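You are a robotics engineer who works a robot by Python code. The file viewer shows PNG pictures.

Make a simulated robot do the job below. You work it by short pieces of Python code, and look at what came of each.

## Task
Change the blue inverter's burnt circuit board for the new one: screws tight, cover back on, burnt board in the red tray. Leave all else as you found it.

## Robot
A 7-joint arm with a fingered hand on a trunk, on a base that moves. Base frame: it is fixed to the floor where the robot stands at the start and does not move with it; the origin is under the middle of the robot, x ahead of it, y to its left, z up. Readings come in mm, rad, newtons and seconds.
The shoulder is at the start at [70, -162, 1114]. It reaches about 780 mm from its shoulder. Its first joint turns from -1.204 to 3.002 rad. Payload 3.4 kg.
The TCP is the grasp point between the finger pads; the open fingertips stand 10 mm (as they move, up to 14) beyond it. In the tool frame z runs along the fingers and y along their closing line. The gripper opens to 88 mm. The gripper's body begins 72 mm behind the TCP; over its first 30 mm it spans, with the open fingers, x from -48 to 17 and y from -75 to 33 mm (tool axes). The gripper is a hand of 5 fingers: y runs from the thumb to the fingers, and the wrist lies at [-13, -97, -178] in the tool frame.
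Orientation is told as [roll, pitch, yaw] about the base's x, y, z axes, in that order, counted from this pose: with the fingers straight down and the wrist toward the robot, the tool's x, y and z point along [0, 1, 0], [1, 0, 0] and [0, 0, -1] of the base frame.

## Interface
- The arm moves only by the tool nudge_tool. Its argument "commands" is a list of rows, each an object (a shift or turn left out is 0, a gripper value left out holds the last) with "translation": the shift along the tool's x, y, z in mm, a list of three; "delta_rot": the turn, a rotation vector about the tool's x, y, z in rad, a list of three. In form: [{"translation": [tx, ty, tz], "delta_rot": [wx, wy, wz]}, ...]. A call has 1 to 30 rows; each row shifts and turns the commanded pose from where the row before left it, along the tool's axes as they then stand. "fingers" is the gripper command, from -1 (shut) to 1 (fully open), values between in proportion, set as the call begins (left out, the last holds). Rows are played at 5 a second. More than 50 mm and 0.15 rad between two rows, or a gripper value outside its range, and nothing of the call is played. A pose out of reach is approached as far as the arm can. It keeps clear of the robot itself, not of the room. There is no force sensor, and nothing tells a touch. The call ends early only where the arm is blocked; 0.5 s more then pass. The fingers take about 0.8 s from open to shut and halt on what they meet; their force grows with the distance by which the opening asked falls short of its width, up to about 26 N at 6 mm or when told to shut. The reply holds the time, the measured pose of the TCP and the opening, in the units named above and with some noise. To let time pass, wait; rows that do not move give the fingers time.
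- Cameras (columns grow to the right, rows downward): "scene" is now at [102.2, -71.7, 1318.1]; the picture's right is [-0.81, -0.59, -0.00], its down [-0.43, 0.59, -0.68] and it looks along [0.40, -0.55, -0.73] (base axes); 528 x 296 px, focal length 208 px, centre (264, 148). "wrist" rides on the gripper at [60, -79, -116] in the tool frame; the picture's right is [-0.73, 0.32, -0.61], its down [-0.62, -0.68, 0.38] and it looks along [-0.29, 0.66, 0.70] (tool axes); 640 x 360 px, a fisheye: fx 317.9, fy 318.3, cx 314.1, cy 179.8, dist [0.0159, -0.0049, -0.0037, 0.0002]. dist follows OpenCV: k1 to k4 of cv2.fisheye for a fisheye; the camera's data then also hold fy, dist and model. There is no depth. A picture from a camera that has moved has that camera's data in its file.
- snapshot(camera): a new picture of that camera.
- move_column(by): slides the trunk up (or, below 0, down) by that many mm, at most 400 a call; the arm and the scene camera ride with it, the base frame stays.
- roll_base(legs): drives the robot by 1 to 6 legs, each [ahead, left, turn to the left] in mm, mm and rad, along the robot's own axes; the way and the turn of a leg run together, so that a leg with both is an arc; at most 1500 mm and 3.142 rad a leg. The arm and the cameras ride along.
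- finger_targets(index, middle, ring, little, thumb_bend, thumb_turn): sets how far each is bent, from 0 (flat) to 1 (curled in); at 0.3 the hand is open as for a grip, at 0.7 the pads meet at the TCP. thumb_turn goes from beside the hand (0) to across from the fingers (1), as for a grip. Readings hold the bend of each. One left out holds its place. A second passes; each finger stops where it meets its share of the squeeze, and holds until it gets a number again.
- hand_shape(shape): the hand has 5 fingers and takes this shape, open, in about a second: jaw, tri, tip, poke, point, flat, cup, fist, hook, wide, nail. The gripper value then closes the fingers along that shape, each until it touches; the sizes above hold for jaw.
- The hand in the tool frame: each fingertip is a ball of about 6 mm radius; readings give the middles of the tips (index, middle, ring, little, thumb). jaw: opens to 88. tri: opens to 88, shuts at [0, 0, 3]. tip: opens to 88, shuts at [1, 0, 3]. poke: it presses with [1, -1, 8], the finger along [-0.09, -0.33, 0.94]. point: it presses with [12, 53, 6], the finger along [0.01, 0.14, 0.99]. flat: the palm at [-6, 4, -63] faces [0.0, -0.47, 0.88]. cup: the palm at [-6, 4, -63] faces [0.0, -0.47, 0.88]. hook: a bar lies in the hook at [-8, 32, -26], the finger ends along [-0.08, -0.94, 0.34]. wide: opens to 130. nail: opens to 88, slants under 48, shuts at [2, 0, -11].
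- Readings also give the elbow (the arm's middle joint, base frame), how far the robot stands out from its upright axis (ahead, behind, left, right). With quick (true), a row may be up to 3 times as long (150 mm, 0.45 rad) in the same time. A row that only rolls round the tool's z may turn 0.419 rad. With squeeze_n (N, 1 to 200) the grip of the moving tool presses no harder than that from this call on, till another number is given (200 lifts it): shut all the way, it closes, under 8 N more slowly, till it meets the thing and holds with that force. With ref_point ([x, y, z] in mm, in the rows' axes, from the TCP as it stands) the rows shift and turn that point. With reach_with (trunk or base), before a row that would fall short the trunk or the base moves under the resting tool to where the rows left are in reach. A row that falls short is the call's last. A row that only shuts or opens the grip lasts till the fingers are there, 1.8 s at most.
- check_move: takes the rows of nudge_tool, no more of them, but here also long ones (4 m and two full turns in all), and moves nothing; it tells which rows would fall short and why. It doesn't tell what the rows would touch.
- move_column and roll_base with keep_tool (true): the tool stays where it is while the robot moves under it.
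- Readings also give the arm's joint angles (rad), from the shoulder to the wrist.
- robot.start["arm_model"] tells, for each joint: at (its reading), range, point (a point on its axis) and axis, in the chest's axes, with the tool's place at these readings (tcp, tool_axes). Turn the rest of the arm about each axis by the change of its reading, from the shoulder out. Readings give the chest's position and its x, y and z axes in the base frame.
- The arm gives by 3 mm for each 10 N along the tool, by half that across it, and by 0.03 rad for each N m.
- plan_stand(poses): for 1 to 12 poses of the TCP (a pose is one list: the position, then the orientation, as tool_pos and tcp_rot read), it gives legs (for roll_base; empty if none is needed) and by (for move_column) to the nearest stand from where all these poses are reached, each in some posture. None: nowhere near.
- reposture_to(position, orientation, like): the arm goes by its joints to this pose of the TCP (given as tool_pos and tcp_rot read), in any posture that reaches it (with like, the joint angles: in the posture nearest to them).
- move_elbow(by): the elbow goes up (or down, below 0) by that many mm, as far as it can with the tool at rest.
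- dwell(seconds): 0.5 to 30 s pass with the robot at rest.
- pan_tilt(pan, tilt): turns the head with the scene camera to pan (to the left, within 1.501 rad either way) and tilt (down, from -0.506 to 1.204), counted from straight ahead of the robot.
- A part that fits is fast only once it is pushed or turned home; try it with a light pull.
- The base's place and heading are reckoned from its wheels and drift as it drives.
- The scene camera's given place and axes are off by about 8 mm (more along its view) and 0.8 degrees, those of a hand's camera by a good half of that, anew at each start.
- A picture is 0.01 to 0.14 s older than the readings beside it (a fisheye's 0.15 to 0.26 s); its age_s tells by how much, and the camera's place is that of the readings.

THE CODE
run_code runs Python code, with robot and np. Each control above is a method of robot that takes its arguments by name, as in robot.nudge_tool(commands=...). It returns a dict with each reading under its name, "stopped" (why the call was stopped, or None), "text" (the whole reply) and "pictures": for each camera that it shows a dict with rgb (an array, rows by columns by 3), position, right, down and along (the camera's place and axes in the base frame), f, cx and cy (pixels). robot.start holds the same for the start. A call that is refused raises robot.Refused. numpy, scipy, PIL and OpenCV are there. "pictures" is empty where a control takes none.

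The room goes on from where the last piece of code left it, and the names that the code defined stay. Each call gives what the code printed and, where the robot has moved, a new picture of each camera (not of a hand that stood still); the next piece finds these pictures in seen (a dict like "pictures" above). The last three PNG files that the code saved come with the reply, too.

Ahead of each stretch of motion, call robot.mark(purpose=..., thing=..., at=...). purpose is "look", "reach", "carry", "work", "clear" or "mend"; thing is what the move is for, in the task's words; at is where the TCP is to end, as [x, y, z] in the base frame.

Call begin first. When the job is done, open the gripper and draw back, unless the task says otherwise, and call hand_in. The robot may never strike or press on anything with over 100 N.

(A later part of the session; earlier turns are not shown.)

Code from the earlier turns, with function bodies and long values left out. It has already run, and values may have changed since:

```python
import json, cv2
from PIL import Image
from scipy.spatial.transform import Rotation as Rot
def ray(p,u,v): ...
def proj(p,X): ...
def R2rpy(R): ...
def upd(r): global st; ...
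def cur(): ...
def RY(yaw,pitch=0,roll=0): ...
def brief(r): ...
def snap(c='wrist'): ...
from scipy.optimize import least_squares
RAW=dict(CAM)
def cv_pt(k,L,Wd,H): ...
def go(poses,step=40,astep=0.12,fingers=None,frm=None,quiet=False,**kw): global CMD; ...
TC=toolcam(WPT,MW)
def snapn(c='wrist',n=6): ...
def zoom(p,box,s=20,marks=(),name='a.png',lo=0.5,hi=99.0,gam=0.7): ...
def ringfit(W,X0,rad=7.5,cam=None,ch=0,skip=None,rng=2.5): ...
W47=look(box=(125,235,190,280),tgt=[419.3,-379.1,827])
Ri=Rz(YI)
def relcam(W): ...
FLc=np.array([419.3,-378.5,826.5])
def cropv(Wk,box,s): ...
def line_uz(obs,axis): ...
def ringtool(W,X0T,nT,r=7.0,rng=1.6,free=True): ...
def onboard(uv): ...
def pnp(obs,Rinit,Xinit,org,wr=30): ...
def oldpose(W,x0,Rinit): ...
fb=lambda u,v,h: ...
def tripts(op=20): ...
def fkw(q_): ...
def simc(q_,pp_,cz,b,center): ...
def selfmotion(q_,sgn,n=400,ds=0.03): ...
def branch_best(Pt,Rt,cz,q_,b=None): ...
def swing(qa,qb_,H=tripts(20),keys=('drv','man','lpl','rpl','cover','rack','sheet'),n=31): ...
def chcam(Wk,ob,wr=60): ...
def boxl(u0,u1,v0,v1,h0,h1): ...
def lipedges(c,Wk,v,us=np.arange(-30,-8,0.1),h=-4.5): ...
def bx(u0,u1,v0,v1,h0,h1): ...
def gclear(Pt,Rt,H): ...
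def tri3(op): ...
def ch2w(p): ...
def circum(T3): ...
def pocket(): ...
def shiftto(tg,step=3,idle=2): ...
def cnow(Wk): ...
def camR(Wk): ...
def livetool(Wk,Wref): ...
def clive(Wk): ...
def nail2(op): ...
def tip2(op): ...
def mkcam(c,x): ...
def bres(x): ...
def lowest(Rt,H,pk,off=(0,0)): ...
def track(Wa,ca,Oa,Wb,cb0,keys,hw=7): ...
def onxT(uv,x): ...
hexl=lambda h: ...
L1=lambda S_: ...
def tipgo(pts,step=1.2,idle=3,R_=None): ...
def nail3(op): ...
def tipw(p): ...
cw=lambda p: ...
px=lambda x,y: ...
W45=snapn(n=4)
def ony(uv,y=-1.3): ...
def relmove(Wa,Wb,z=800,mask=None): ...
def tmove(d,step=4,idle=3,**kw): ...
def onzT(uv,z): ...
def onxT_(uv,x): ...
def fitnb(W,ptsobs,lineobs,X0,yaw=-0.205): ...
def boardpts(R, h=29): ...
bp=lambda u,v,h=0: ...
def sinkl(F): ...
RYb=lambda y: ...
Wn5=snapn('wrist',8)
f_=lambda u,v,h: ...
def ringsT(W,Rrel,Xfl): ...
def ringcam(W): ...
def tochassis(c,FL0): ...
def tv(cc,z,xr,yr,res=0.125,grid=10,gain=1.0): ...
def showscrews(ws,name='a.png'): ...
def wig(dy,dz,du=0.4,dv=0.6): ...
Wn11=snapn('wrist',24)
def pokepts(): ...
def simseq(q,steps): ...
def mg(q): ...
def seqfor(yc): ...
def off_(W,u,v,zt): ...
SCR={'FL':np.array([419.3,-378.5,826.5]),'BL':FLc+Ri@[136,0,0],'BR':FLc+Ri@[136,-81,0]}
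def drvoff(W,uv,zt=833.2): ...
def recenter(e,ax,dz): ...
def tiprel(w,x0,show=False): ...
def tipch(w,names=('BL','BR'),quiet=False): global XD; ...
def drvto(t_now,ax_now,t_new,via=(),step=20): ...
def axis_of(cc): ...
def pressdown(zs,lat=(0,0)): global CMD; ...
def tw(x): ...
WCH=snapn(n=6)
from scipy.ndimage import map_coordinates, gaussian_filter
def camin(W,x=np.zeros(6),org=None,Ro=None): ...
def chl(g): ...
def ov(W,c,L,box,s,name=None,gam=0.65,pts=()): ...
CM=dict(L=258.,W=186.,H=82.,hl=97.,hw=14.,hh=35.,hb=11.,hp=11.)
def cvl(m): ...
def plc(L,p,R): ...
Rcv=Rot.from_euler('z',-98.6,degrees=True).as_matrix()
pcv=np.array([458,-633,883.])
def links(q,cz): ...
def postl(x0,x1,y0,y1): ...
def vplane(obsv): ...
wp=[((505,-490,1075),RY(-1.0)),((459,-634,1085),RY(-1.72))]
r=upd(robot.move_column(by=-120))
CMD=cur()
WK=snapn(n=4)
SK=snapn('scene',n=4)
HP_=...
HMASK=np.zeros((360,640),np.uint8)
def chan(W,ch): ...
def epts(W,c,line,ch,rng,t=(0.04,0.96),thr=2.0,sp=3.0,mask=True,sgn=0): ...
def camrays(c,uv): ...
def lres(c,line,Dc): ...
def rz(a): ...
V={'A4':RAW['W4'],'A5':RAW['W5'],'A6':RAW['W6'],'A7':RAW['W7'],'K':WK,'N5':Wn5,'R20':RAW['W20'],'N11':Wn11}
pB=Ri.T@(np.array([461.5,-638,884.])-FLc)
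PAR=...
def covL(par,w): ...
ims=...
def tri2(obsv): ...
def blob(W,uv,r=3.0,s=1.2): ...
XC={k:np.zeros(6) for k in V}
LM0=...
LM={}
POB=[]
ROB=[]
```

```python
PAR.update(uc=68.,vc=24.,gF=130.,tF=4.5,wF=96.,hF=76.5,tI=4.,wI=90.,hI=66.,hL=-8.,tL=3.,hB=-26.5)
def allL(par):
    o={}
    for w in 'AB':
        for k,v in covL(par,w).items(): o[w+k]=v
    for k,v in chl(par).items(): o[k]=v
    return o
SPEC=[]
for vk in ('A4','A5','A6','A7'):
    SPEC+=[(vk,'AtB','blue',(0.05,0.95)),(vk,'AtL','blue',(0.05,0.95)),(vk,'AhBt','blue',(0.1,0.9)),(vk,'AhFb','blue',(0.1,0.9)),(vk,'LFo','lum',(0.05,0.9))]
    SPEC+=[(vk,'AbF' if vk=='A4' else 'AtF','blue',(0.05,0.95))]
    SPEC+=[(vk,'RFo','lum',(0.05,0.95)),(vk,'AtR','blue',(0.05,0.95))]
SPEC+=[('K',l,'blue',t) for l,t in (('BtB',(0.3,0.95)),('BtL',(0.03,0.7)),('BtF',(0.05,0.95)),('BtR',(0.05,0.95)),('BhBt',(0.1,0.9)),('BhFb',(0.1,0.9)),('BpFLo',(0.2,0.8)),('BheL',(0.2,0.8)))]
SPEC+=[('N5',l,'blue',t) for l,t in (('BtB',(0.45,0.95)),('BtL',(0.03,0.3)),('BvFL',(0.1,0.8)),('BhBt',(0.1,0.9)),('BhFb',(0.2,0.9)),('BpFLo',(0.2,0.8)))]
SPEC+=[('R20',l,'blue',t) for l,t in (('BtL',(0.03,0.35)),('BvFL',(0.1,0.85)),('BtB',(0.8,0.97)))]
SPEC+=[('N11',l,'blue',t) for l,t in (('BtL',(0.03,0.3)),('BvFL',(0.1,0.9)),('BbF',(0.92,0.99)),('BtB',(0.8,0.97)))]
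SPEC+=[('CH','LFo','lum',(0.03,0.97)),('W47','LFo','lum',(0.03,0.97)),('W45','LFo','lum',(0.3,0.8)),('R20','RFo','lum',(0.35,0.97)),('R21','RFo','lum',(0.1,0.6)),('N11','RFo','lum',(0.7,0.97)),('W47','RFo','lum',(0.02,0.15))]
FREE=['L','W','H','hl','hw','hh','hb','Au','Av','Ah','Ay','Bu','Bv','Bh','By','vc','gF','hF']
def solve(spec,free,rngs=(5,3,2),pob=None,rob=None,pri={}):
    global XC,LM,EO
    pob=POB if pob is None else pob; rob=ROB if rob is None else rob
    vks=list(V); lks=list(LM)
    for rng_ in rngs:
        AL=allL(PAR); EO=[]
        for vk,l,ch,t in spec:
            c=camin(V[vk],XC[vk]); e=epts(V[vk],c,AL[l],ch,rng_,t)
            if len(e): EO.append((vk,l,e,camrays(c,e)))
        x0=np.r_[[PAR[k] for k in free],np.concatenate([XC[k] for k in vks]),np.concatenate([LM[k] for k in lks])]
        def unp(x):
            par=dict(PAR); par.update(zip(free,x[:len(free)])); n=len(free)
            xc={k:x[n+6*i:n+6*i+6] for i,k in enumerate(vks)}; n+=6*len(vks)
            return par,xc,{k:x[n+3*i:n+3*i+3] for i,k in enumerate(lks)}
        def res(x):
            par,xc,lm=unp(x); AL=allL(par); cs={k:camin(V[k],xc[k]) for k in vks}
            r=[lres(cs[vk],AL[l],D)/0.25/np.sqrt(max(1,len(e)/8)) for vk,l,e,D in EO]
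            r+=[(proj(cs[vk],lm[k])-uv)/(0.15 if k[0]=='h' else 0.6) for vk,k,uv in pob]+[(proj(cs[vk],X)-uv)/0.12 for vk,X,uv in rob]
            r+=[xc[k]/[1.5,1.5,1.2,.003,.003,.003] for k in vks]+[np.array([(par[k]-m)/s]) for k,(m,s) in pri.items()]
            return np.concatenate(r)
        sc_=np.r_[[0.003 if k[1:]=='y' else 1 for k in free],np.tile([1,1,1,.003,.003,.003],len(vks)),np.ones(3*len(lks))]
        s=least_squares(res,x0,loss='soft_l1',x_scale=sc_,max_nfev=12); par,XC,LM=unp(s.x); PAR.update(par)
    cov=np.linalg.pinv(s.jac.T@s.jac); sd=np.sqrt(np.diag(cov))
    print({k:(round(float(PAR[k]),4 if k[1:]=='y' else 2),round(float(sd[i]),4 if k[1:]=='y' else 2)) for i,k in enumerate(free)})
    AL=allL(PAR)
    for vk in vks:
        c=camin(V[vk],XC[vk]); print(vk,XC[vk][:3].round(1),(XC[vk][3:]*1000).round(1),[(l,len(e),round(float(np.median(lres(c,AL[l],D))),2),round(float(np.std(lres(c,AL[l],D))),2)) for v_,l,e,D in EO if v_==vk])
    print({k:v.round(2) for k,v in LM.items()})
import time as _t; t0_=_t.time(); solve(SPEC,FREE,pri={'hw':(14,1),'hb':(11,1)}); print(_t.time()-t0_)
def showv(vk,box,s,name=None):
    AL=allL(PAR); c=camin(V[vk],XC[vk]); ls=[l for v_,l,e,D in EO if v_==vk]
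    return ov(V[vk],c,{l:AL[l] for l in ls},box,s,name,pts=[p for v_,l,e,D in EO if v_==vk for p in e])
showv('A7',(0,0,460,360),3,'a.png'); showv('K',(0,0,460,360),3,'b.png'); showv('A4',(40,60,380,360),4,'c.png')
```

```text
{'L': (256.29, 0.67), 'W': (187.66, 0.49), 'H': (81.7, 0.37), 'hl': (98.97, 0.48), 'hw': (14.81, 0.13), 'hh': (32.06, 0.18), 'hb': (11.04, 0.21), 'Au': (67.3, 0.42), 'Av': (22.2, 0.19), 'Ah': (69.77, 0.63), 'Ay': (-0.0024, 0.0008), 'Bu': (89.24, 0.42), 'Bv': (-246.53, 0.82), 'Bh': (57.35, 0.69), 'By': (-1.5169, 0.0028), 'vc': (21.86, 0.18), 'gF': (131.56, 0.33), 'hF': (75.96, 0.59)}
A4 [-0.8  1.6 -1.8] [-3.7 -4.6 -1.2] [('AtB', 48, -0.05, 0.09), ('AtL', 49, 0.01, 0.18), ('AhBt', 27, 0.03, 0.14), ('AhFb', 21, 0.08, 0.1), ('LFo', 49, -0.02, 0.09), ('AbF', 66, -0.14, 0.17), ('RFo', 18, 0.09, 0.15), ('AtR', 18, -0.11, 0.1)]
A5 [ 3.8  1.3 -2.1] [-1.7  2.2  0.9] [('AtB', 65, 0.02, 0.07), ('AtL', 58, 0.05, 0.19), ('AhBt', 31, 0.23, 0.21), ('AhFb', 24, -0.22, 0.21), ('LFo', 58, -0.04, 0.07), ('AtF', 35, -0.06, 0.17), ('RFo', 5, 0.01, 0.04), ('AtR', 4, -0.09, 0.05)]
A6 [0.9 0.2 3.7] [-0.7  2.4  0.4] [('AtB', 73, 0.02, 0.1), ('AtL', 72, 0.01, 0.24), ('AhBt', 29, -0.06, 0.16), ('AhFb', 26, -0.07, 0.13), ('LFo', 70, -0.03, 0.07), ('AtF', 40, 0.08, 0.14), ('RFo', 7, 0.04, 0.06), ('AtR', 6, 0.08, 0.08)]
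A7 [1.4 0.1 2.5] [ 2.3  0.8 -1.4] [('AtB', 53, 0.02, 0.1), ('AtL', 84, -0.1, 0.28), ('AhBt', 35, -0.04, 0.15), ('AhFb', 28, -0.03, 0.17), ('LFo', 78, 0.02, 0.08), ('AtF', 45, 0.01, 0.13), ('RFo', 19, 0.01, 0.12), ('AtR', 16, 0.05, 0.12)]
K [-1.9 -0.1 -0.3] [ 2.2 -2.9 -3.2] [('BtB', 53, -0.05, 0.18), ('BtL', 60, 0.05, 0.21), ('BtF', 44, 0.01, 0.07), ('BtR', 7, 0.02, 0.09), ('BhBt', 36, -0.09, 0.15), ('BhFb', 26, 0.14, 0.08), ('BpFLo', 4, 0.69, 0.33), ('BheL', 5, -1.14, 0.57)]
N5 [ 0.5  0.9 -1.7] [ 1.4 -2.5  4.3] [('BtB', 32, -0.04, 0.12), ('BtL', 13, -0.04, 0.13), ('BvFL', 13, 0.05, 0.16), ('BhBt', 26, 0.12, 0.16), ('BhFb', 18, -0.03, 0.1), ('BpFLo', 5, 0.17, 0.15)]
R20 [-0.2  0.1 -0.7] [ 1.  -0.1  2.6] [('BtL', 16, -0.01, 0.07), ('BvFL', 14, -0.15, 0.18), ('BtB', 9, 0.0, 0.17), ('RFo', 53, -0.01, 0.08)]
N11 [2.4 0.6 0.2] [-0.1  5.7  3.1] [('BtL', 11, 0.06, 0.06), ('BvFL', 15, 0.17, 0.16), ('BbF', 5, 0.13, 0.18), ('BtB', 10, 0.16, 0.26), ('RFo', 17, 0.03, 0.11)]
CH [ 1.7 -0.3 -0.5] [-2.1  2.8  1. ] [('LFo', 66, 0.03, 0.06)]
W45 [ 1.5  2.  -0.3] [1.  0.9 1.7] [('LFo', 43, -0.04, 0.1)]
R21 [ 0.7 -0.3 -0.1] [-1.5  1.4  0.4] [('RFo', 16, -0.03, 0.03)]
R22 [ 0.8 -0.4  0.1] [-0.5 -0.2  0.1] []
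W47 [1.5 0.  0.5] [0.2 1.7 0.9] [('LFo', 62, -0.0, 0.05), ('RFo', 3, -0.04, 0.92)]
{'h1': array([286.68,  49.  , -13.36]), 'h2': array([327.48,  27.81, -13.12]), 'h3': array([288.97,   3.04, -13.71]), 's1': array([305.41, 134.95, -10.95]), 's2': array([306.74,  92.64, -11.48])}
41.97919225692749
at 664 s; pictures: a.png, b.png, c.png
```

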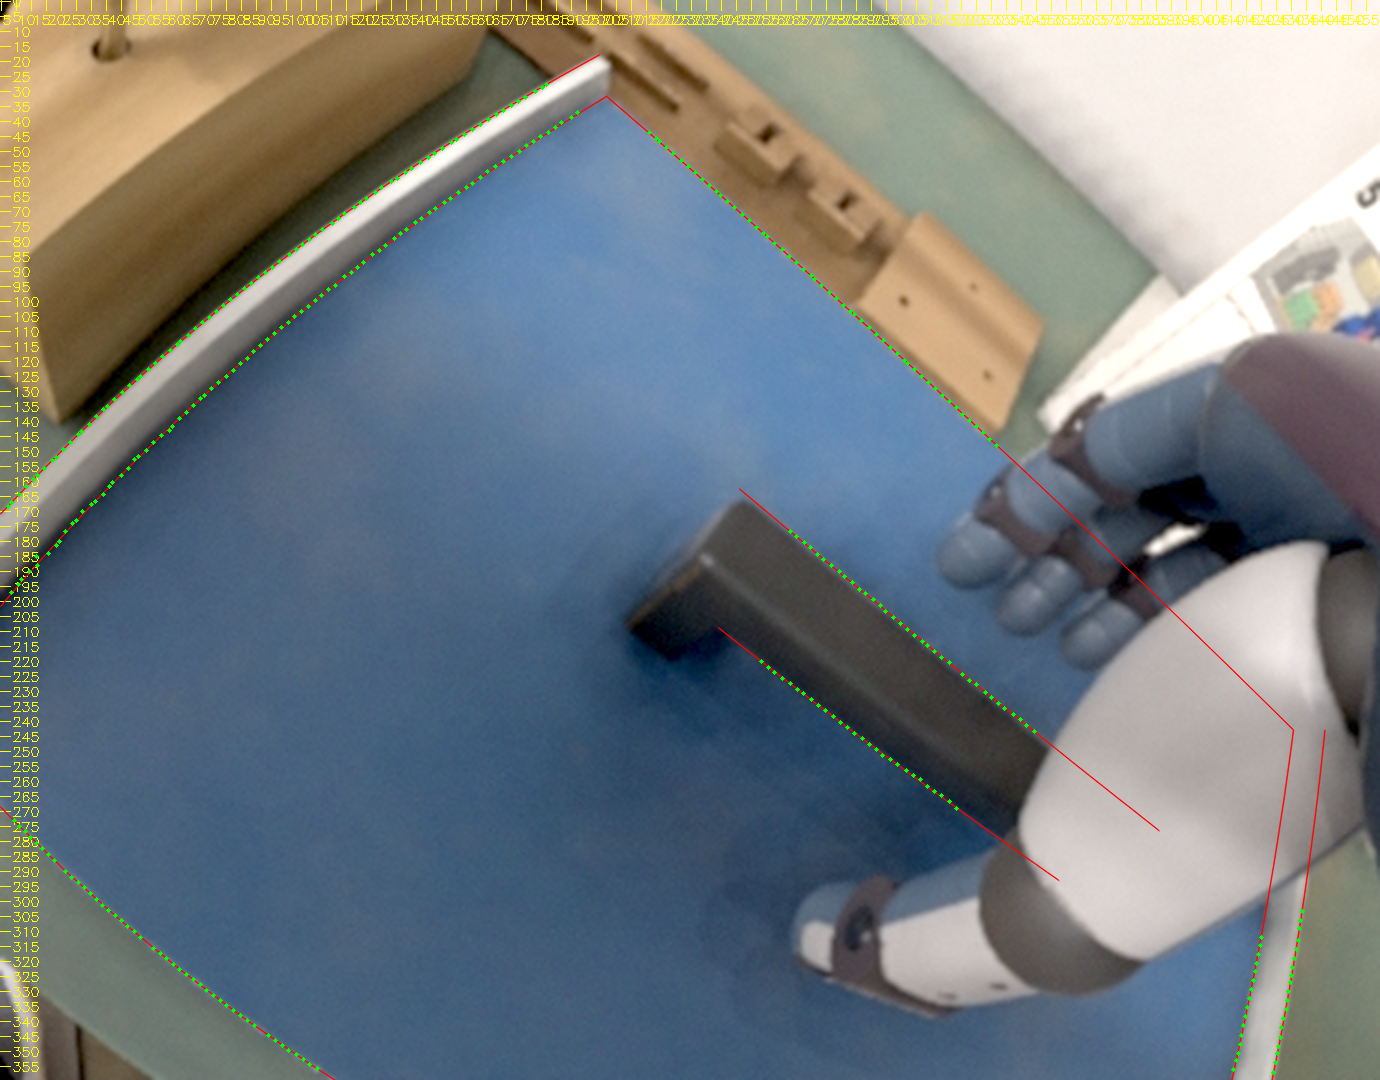

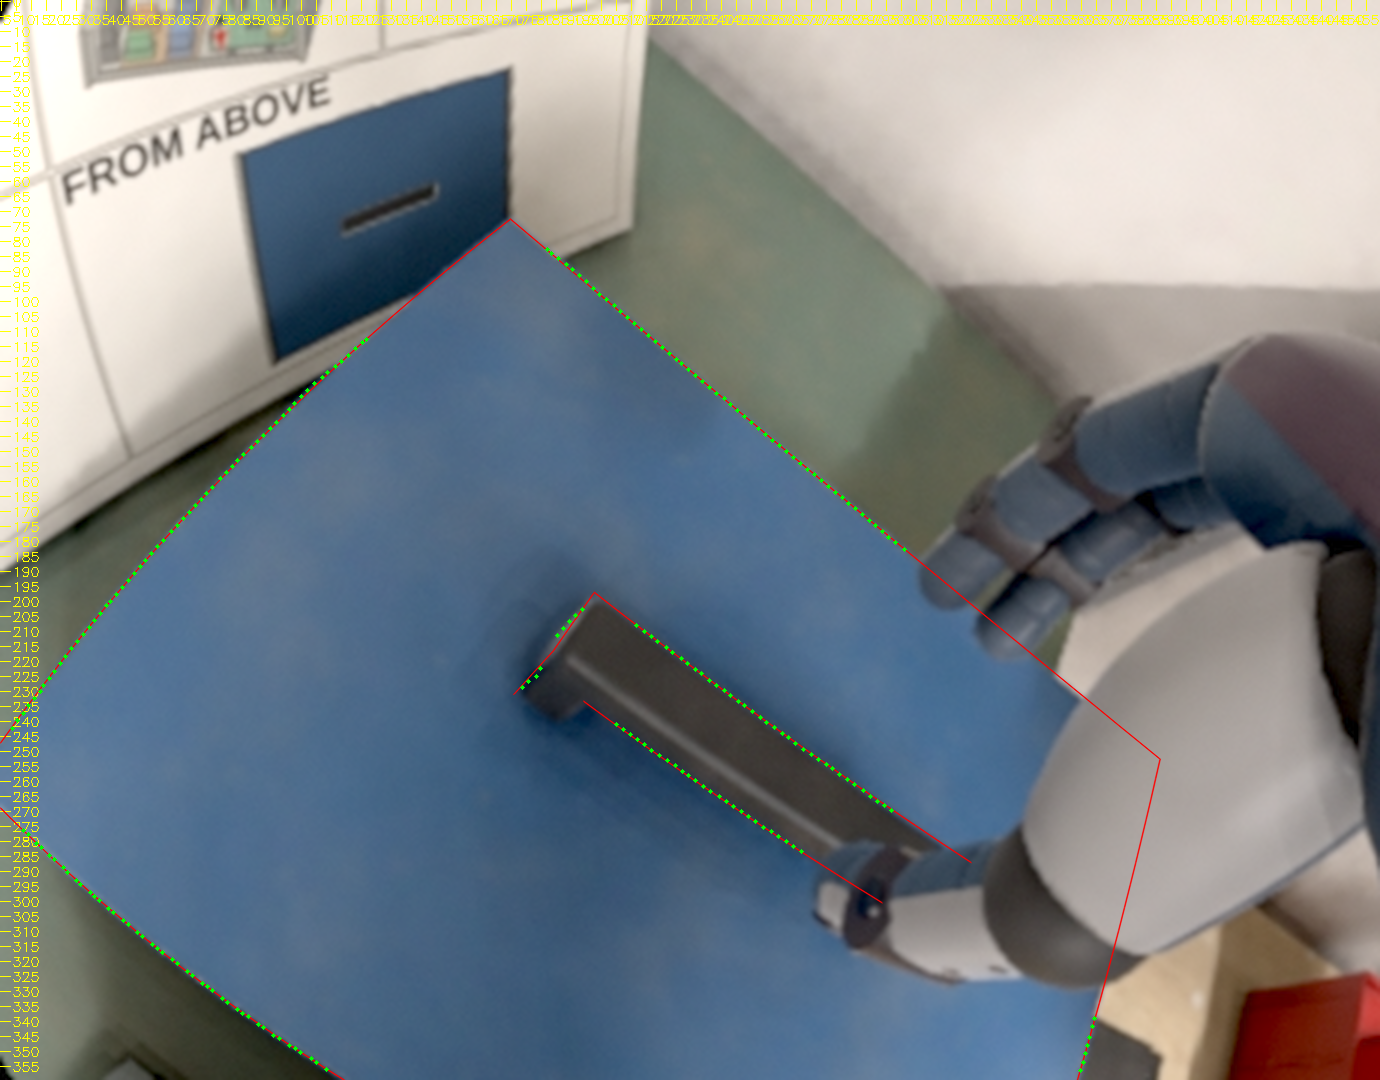

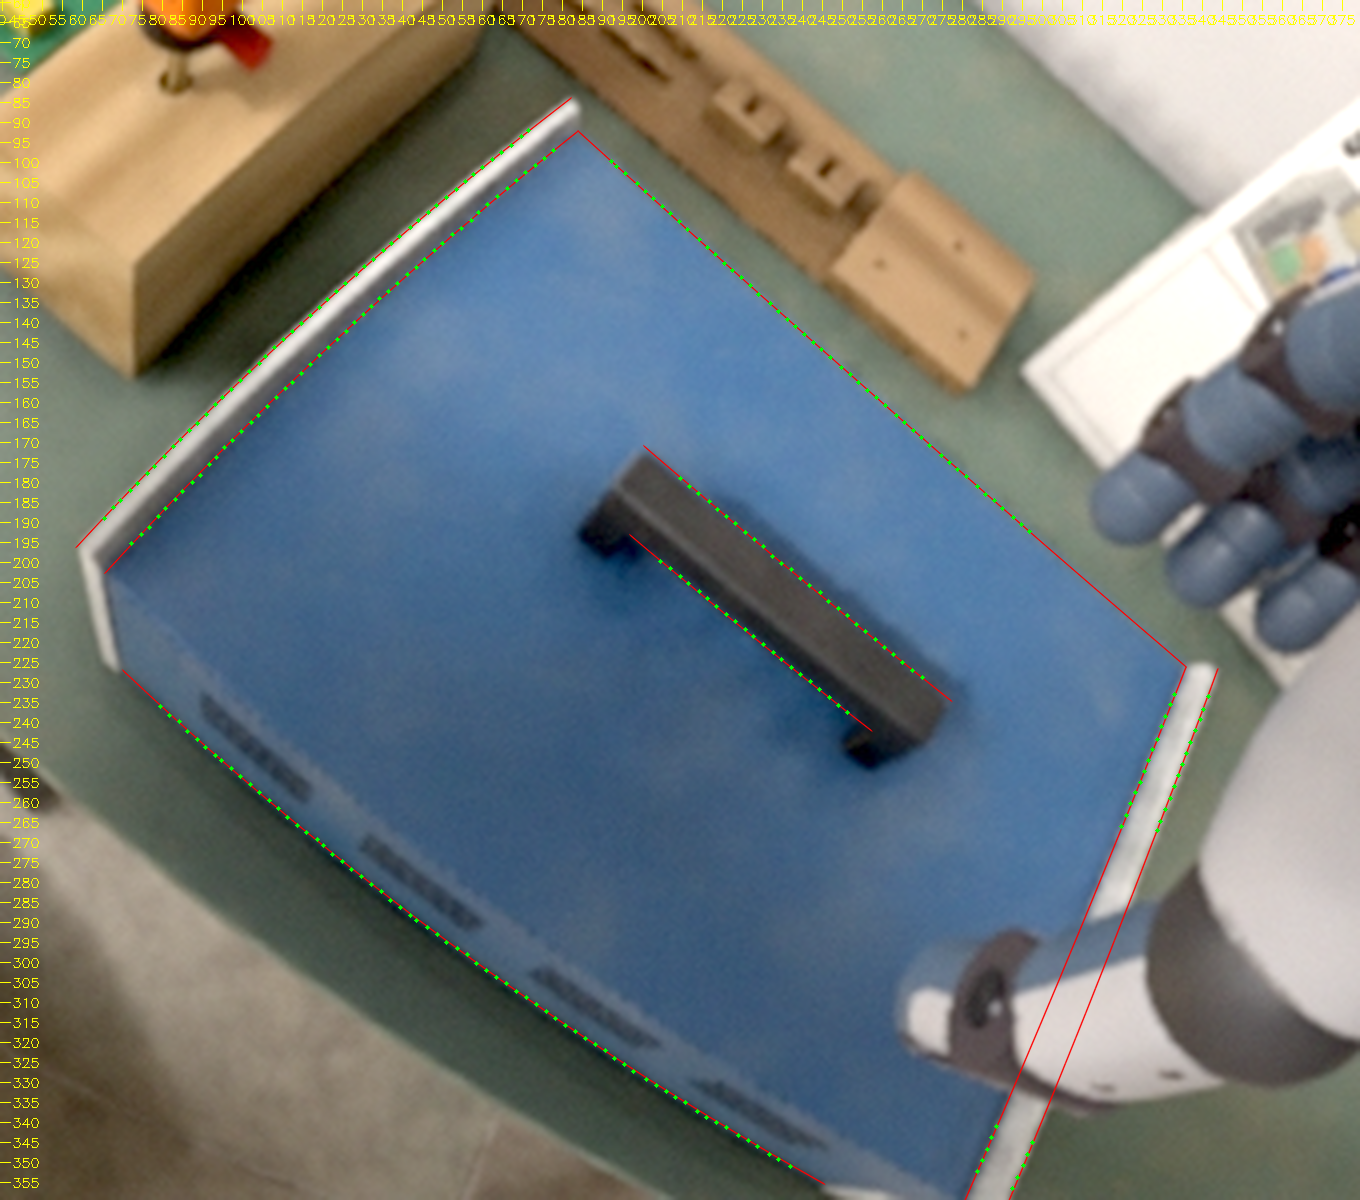

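```python
PAR.update(uc=67.7,tF=5.0,gF=131.06,wF=94.,wI=88.5,hI=66.5,tI=5.)
def corner(vk,X,r=22,s=9):
    c=camin(V[vk],XC[vk]); uv=np.round(proj(c,np.array(X,float))).astype(int); uv=np.clip(uv,[r,r],[640-r,360-r])
    im=ov(V[vk],c,chl(PAR),(uv[0]-r,uv[1]-r,uv[0]+r,uv[1]+r),s); cv2.putText(im,vk,(40,50),0,0.7,(0,255,255),2); return im
ims=[corner('CH',(160,150,70)),corner('W45',(160,150,70)),corner('W47',(160,150,70)),corner('R22',(160,150,70)),
     corner('CH',(-22,150,50)),corner('R22',(-22,150,50)),corner('R20',(160,-106,70)),corner('R21',(160,-106,70)),
     corner('N11',(160,-106,70)),corner('W47',(-22,-106,60)),corner('R21',(-22,-106,0)),corner('R20',(158,-100,-8))]
Image.fromarray(np.vstack([np.hstack(ims[i:i+4]) for i in range(0,12,4)])).save('a.png')
```

```text
at 664 s; pictures: a.png
```

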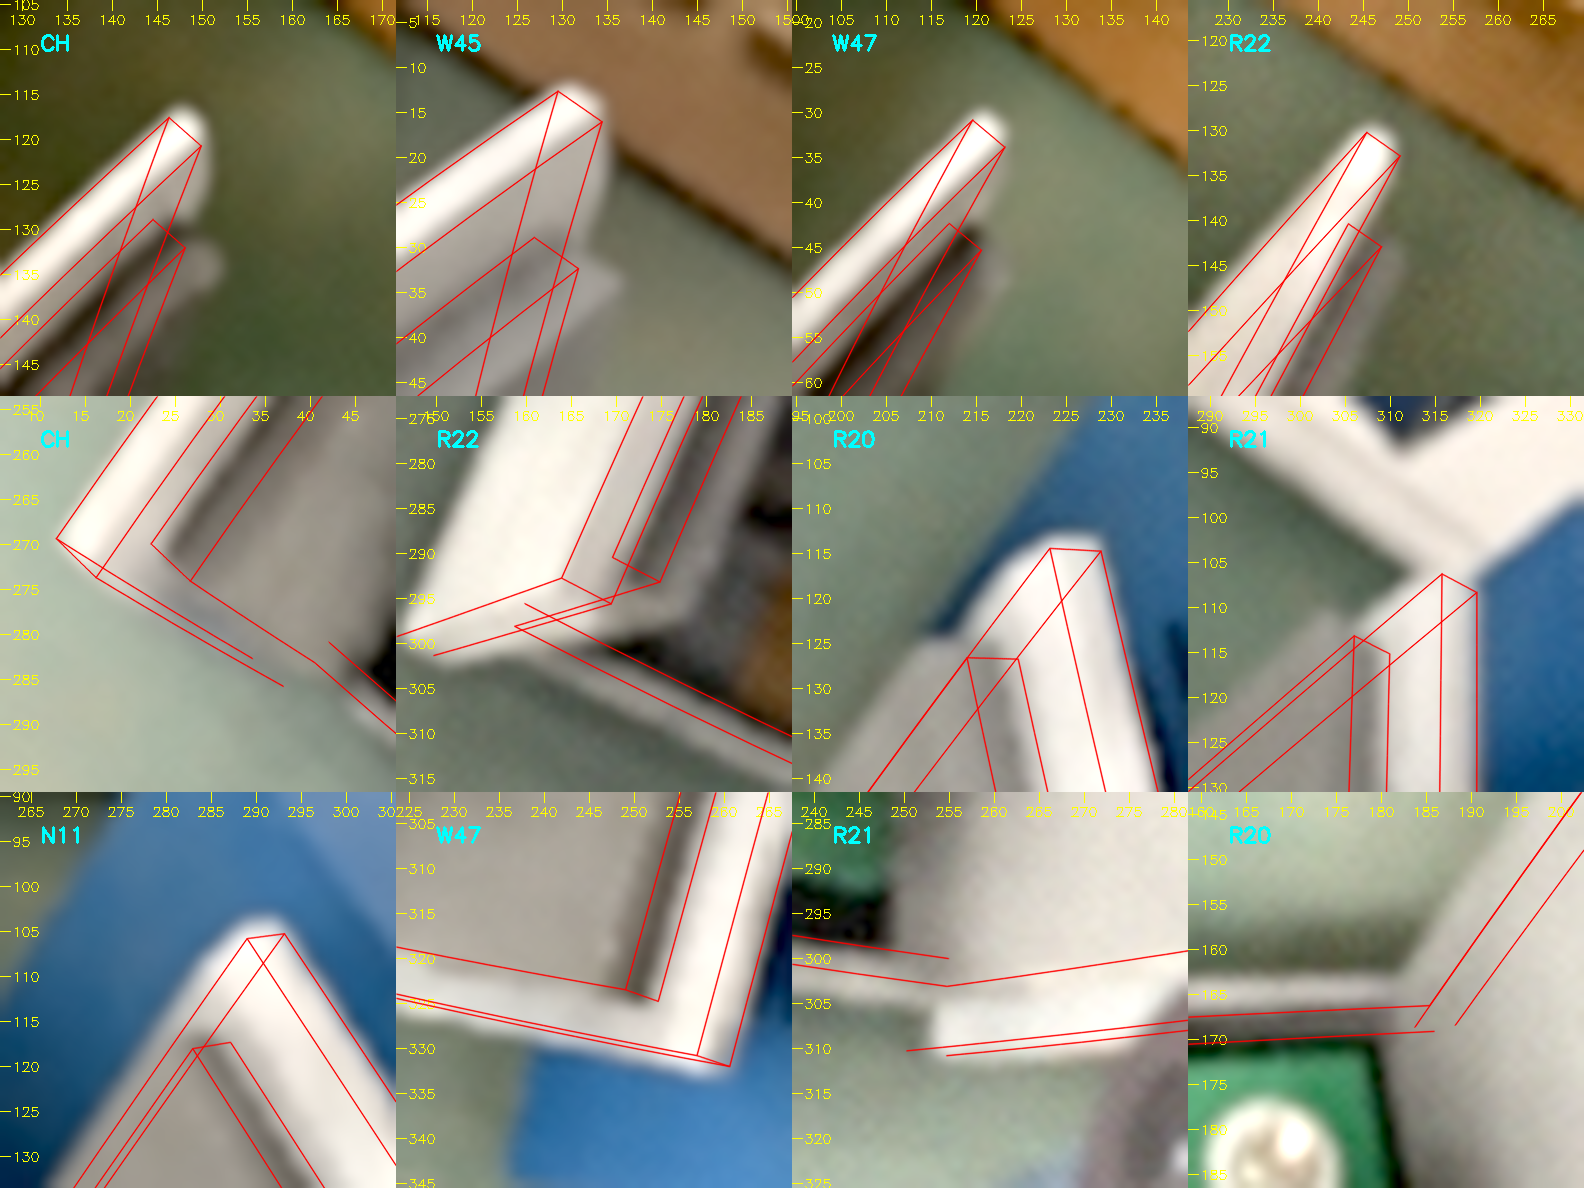

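```python
PAR.update(gF=128.8,tF=7.26,wF=95.5,wI=91.,hI=67.,tI=5.,uc=67.7)
def tool_in(W,x):
    """tool pose in the chassis frame for camera correction x"""
    c=camin(W,x); Rc=np.stack([c['right'],c['down'],c['along']],1); Rt=np.stack([TC['right'],TC['down'],TC['along']],1)
    R=Rc@np.linalg.inv(Rt); R=Rot.from_matrix(R).as_matrix(); return c['position']-R@TC['position'],R
Pt_,Rt_=tool_in(WK,XC['K'])
pc_=np.array([PAR['Bu'],PAR['Bv'],PAR['Bh']]); Rc_=rz(PAR['By'])
print('tool in cover frame',Rc_.T@(Pt_-pc_),R2rpy(Rc_.T@Rt_))
Pg_=pc_+Rc_@[0,0.0,29.0]; Rg_=Rc_@RY(0)
Pr,Rr=WK['tcp']; Ptar=Pr+Ri@(Pg_-Pt_); Rtar=Ri@Rg_
print(Ptar,R2rpy(Rtar),CMD[0])
wp=[(Ptar+[0,0,18],Rtar,15),(Ptar,Rtar,7)]
go(wp+[wp[-1]]*3)
WG=snapn(n=4)
CVS=[('tB','blue',(0.3,0.95)),('tL','blue',(0.03,0.7)),('tF','blue',(0.05,0.95)),('tR','blue',(0.05,0.95)),('hBt','blue',(0.1,0.9)),('hFb','blue',(0.1,0.9))]
RG0=RY(0).T  # cover axes in the tool frame for a square grip
def cpose(x): return x[:3],Rot.from_rotvec(x[3:]).as_matrix()@RG0
def fitcover(W,x0,spec=None,rngs=(8,4,2),show='a.png',quiet=False):
    """cover pose in the tool frame from the wrist picture"""
    x=np.array(x0,float); L0=cvl(PAR); spec=spec or CVS
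    for rng_ in rngs:
        L=plc(L0,*cpose(x)); E=[]
        for l,ch,t in spec:
            e=epts(W,TC,L[l],ch,rng_,t)
            if len(e): E.append((l,e,camrays(TC,e)))
        def res(y):
            L=plc(L0,*cpose(y)); return np.concatenate([lres(TC,L[l],D)/0.25/np.sqrt(max(1,len(e)/8)) for l,e,D in E])
        s=least_squares(res,x,loss='soft_l1',x_scale=[1,1,1,.005,.005,.005]); x=s.x
    sd=np.sqrt(np.diag(np.linalg.pinv(s.jac.T@s.jac))); p,R=cpose(x); L=plc(L0,p,R)
    print('bar centre in tool',(p+R@[0,0,26.5]).round(2),'rot(tool xyz)',x[3:].round(4),'sd',sd[:3].round(2),sd[3:].round(4))
    if not quiet: print('   ',[(l,len(e),round(float(np.median(lres(TC,L[l],D))),2),round(float(np.std(lres(TC,L[l],D))),2)) for l,e,D in E])
    if show: ov(W,TC,L,(0,0,460,360),3,show,pts=[p for l,e,D in E for p in e])
    return x
XG=fitcover(WG,[0,0,29,0,0,0])
```

```text
tool in cover frame [-1.639 -2.735 81.694] [ 0.004  0.001 -0.012]
[ 462.088 -638.095  913.506] [ 0.     0.    -1.707] [ 459.6 -636.1  966.2]
stop None t 666.9 pos [461.1, -636.9, 914.8] rot [-0.001, 0.001, -1.708] w 43.6 q [1.279, 1.141, -2.093, 0.431, 1.592, -0.836, 1.267] elb [309.7, -339.2, 1181.4]
bar centre in tool [-0.4   2.35  2.27] rot(tool xyz) [ 0.     0.    -0.002] sd [0.1  0.06 0.05] [0.001 0.001 0.001]
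    [('tB', 55, -0.02, 0.13), ('tL', 63, -0.0, 0.23), ('tF', 41, 0.01, 0.07), ('tR', 17, 0.03, 0.1), ('hBt', 33, -0.05, 0.19), ('hFb', 30, 0.02, 0.09)]
at 667 s; pictures: scene, wrist, a.png
```

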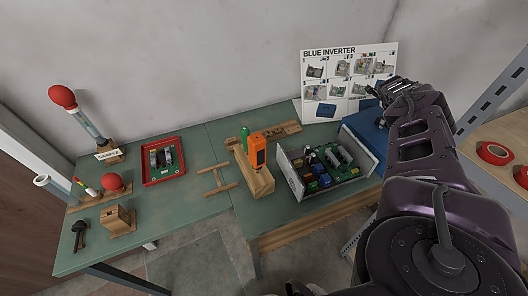

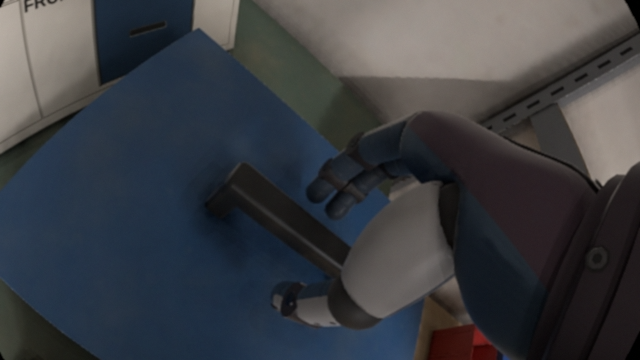

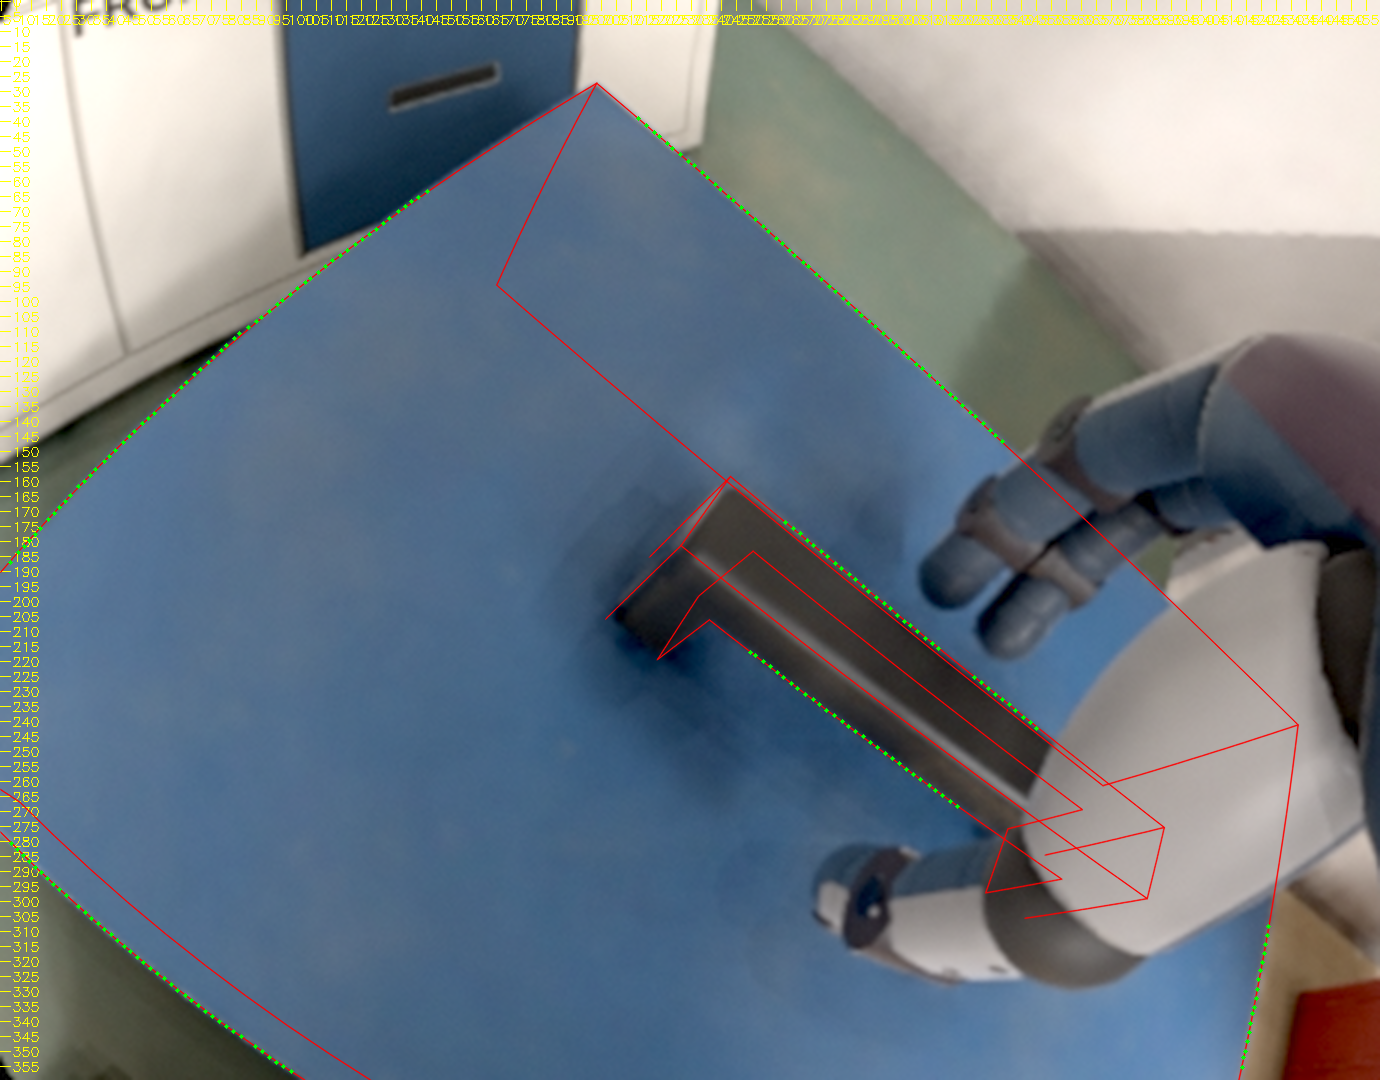

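```python
P,R=CMD; Pn=P+R@np.array([-0.6,2.4,0.0])
go([(Pn,R,5),(Pn,R)],quiet=True)
r=go([(Pn,R)]*5,fingers=-1,squeeze_n=26); print(r['fingertips'],r['bend'])
WG=snapn(n=3); XG=fitcover(WG,XG)
```

```text
stop None t 670.3 pos [461.1, -639.3, 912.9] rot [0.0, 0.003, -1.709] w 10.8 q [1.255, 1.126, -2.075, 0.384, 1.621, -0.831, 1.227] elb [315.6, -339.3, 1179.2]
[[3.6, 11.4, 2.5], [-7.3, 10.9, 2.8], [-21.0, -5.4, -53.6], [-31.6, -5.8, -58.7], [0.1, -10.5, 1.5]] [0.65, 0.65, 1.0, 1.0, 0.65, 1.0]
bar centre in tool [-0.61 -0.81  2.43] rot(tool xyz) [ 0.001 -0.    -0.001] sd [0.1  0.07 0.05] [0.001 0.001 0.001]
    [('tB', 55, -0.05, 0.17), ('tL', 62, -0.01, 0.24), ('tF', 35, -0.0, 0.09), ('tR', 16, 0.03, 0.09), ('hBt', 29, 0.0, 0.23), ('hFb', 21, 0.06, 0.53)]
at 670 s; pictures: scene, wrist, a.png
```

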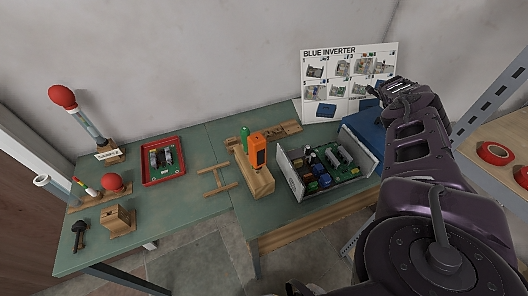

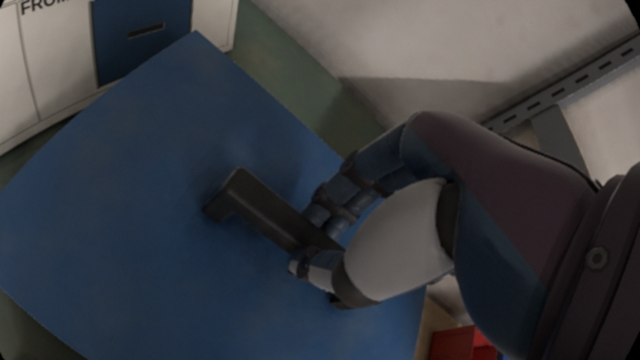

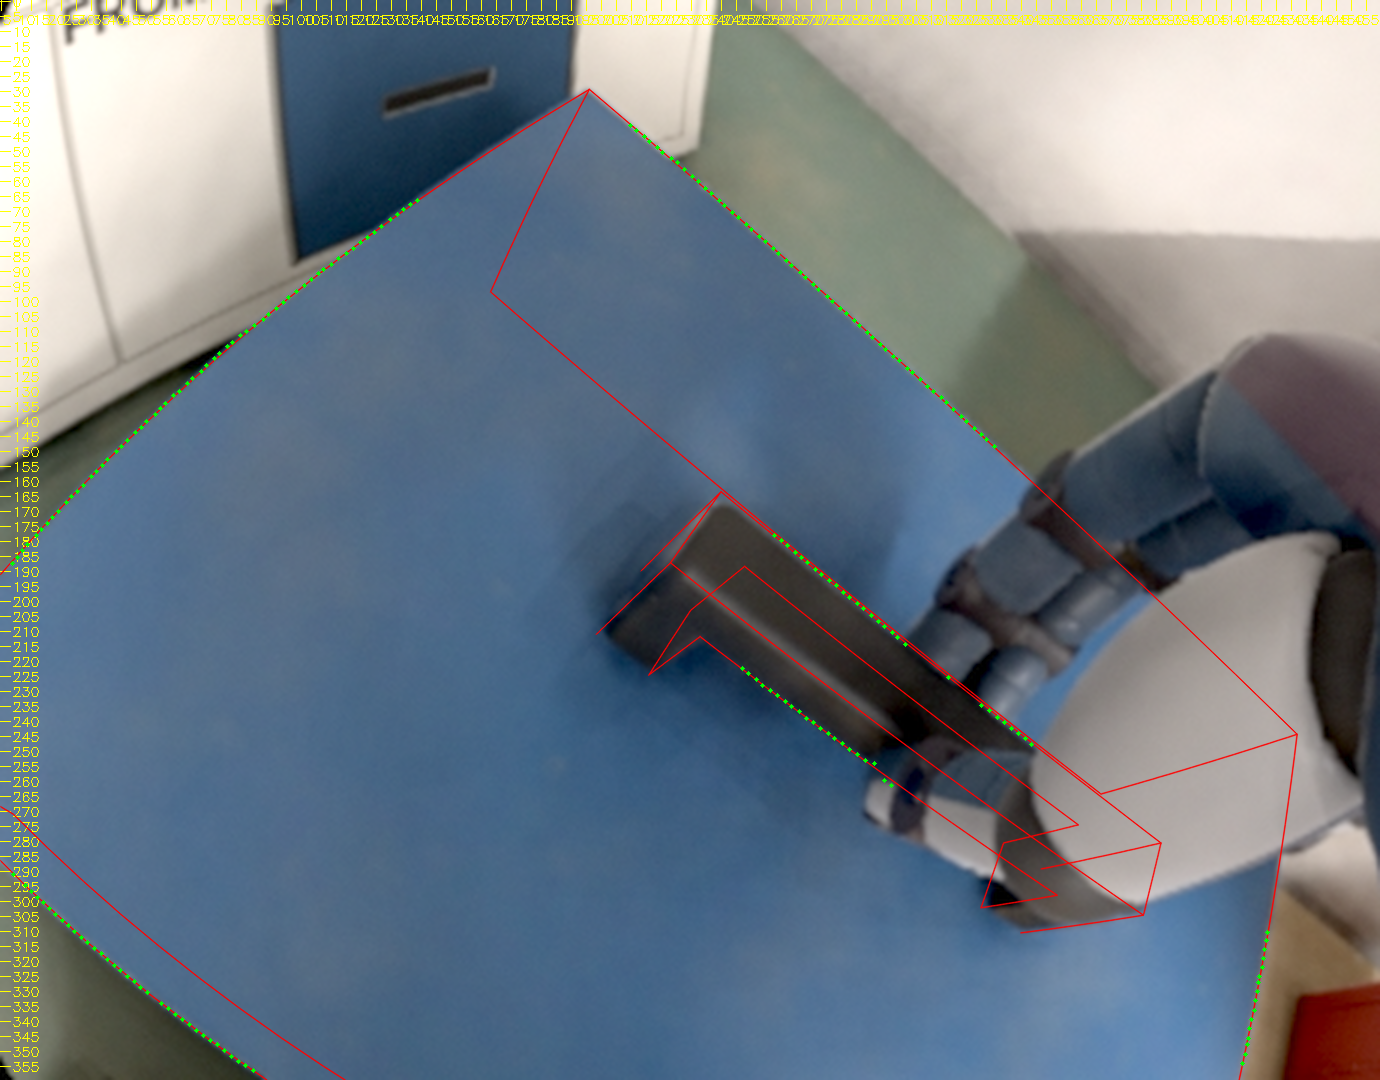

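```python
robot.mark(purpose="carry",thing="cover onto the inverter",at=[489,-369,925])
P,R=CMD
r=go([(P+[0,0,14],R,3.5)]+[(P+[0,0,14],R)]*2); print(r['fingertips'],r['bend'],r['time_s'])
CVS=[('tB','blue',(0.3,0.95)),('tL','blue',(0.03,0.7)),('tF','blue',(0.05,0.95)),('tR','blue',(0.05,0.95)),('hBt','blue',(0.62,0.92)),('hFb','blue',(0.62,0.92))]
WG=snap('wrist'); WG2=snap('wrist')
XG=fitcover(WG,XG,rngs=(14,8,4,2),show=None); XG=fitcover(WG2,XG,rngs=(4,2))
```

```text
stop None t 672.0 pos [461.1, -639.4, 926.3] rot [-0.002, 0.004, -1.711] w 8.9 q [1.356, 1.185, -2.107, 0.506, 1.524, -0.864, 1.297] elb [300.7, -347.3, 1195.3]
[[5.0, 11.2, 2.0], [-7.6, 9.8, 3.4], [-21.0, -4.1, -54.7], [-30.8, -5.1, -59.7], [3.1, -10.6, 1.7]] [0.65, 0.67, 1.0, 1.0, 0.65, 1.0] 672.0
bar centre in tool [38.75  6.11 10.29] rot(tool xyz) [-0.091 -0.297  0.28 ] sd [0.86 0.22 0.16] [0.003 0.008 0.006]
    [('tB', 8, -0.23, 1.5), ('tL', 12, -0.4, 1.32), ('tF', 27, 0.02, 0.63), ('tR', 20, 0.17, 1.05), ('hFb', 3, -0.16, 0.53)]
bar centre in tool [35.58  5.38 10.54] rot(tool xyz) [-0.092 -0.261  0.32 ] sd [0.48 0.16 0.15] [0.003 0.005 0.002]
    [('tB', 9, 0.07, 1.24), ('tL', 15, -0.13, 1.27), ('tF', 78, 0.03, 0.1), ('tR', 18, 0.04, 1.3), ('hFb', 3, -0.55, 0.56)]
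at 672 s; pictures: scene, wrist, a.png
```

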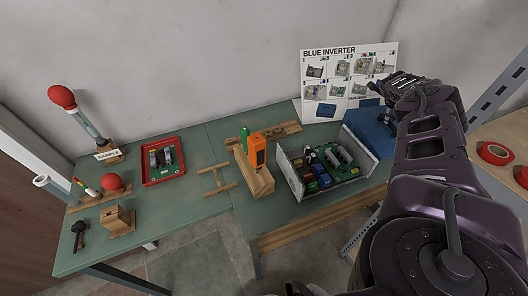

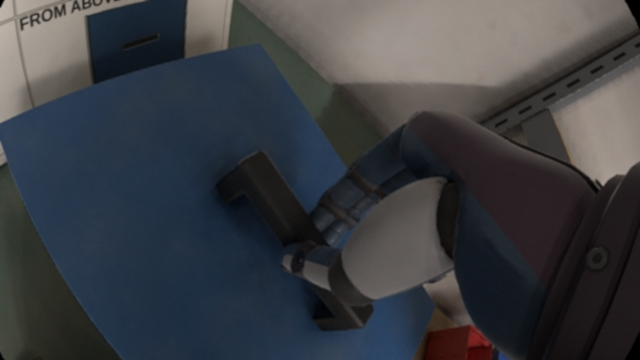

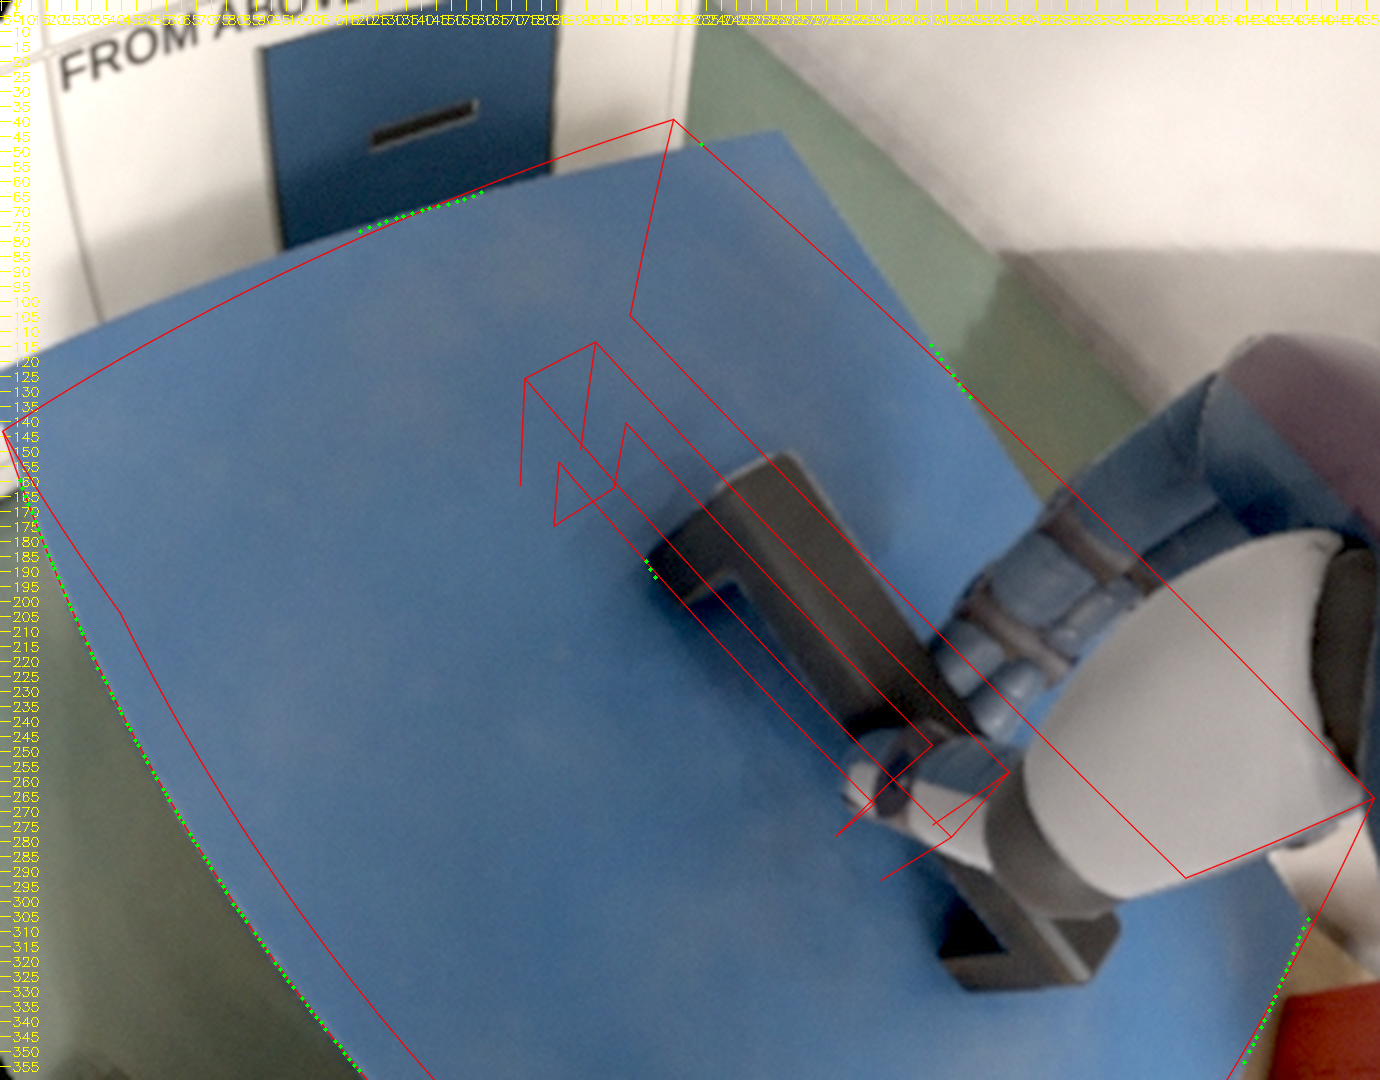

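```python
WG=snapn(n=4)
def ptfit(obsv,x0):
    def res(y):
        p,R=cpose(y); return np.concatenate([proj(TC,p+R@np.array(X,float))-uv for X,uv in obsv])
    s=least_squares(res,x0,x_scale=[1,1,1,.005,.005,.005]); print(s.fun.round(1)); return s.x
a_,b_=PAR['W']/2,PAR['L']/2
x=ptfit([((a_,b_,0),(260,43)),((-a_,b_,0),(-1,124)),((7,48,32),(262,150)),((-7,48,0),(215,187)),((-7,-48,32),(362,327)),((-7,-48,0),(323,330)),((7,-48,32),(373,310))],[0,0,29,0,0,0.35])
XG=fitcover(WG,x,rngs=(6,3,2))
P_,R_=WG['tcp']; p,R=cpose(XG); pw=P_+R_@p; Rw=R_@R
print('cover world',pw,Rot.from_matrix(Rw).as_euler('ZYX',degrees=True))
for k in ('FLb','FRb','BLb','BRb'):
    X=pw+Rw@cv_pt(k,PAR['L'],PAR['W'],PAR['H']); print(k,X.round(1),'chassis',(Ri.T@(X-FLc)).round(1))
print('flange outer v',PAR['vc']-PAR['gF']-PAR['tF'])
SG=snapn('scene',n=4)
a1=zoom(SK,(320,100,410,200),8,name=None); a2=zoom(SG,(320,100,410,200),8,name=None); Image.fromarray(np.hstack([a1,a2])).save('b.png')
```

```text
[ 1.9  1.  -1.2  0.9  0.5 -0.7  0.1  0.5 -0.4  0.5 -2.6  0.2  1.6 -2.1]
bar centre in tool [ 0.71 -1.55  3.04] rot(tool xyz) [0.008 0.015 0.343] sd [0.14 0.1  0.05] [0.001 0.001 0.001]
    [('tB', 38, -0.05, 0.07), ('tL', 70, -0.02, 0.21), ('tF', 81, -0.01, 0.14), ('tR', 16, 0.01, 0.07), ('hBt', 22, 0.11, 0.24), ('hFb', 17, -0.11, 0.17)]
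cover world [ 462.421 -637.768  896.764] [-117.653    0.769    0.597]
FLb [ 620.7 -613.6  817.7] chassis [ 242.2 -192.8   -8.8]
FRb [ 393.7 -494.6  815. ] chassis [  -3.2 -118.8  -11.5]
BLb [ 533.6 -779.8  815.1] chassis [ 188.1 -372.5  -11.4]
BRb [ 306.6 -660.8  812.5] chassis [ -57.3 -298.5  -14. ]
flange outer v -114.20309635061396
at 672 s; pictures: a.png, b.png
```

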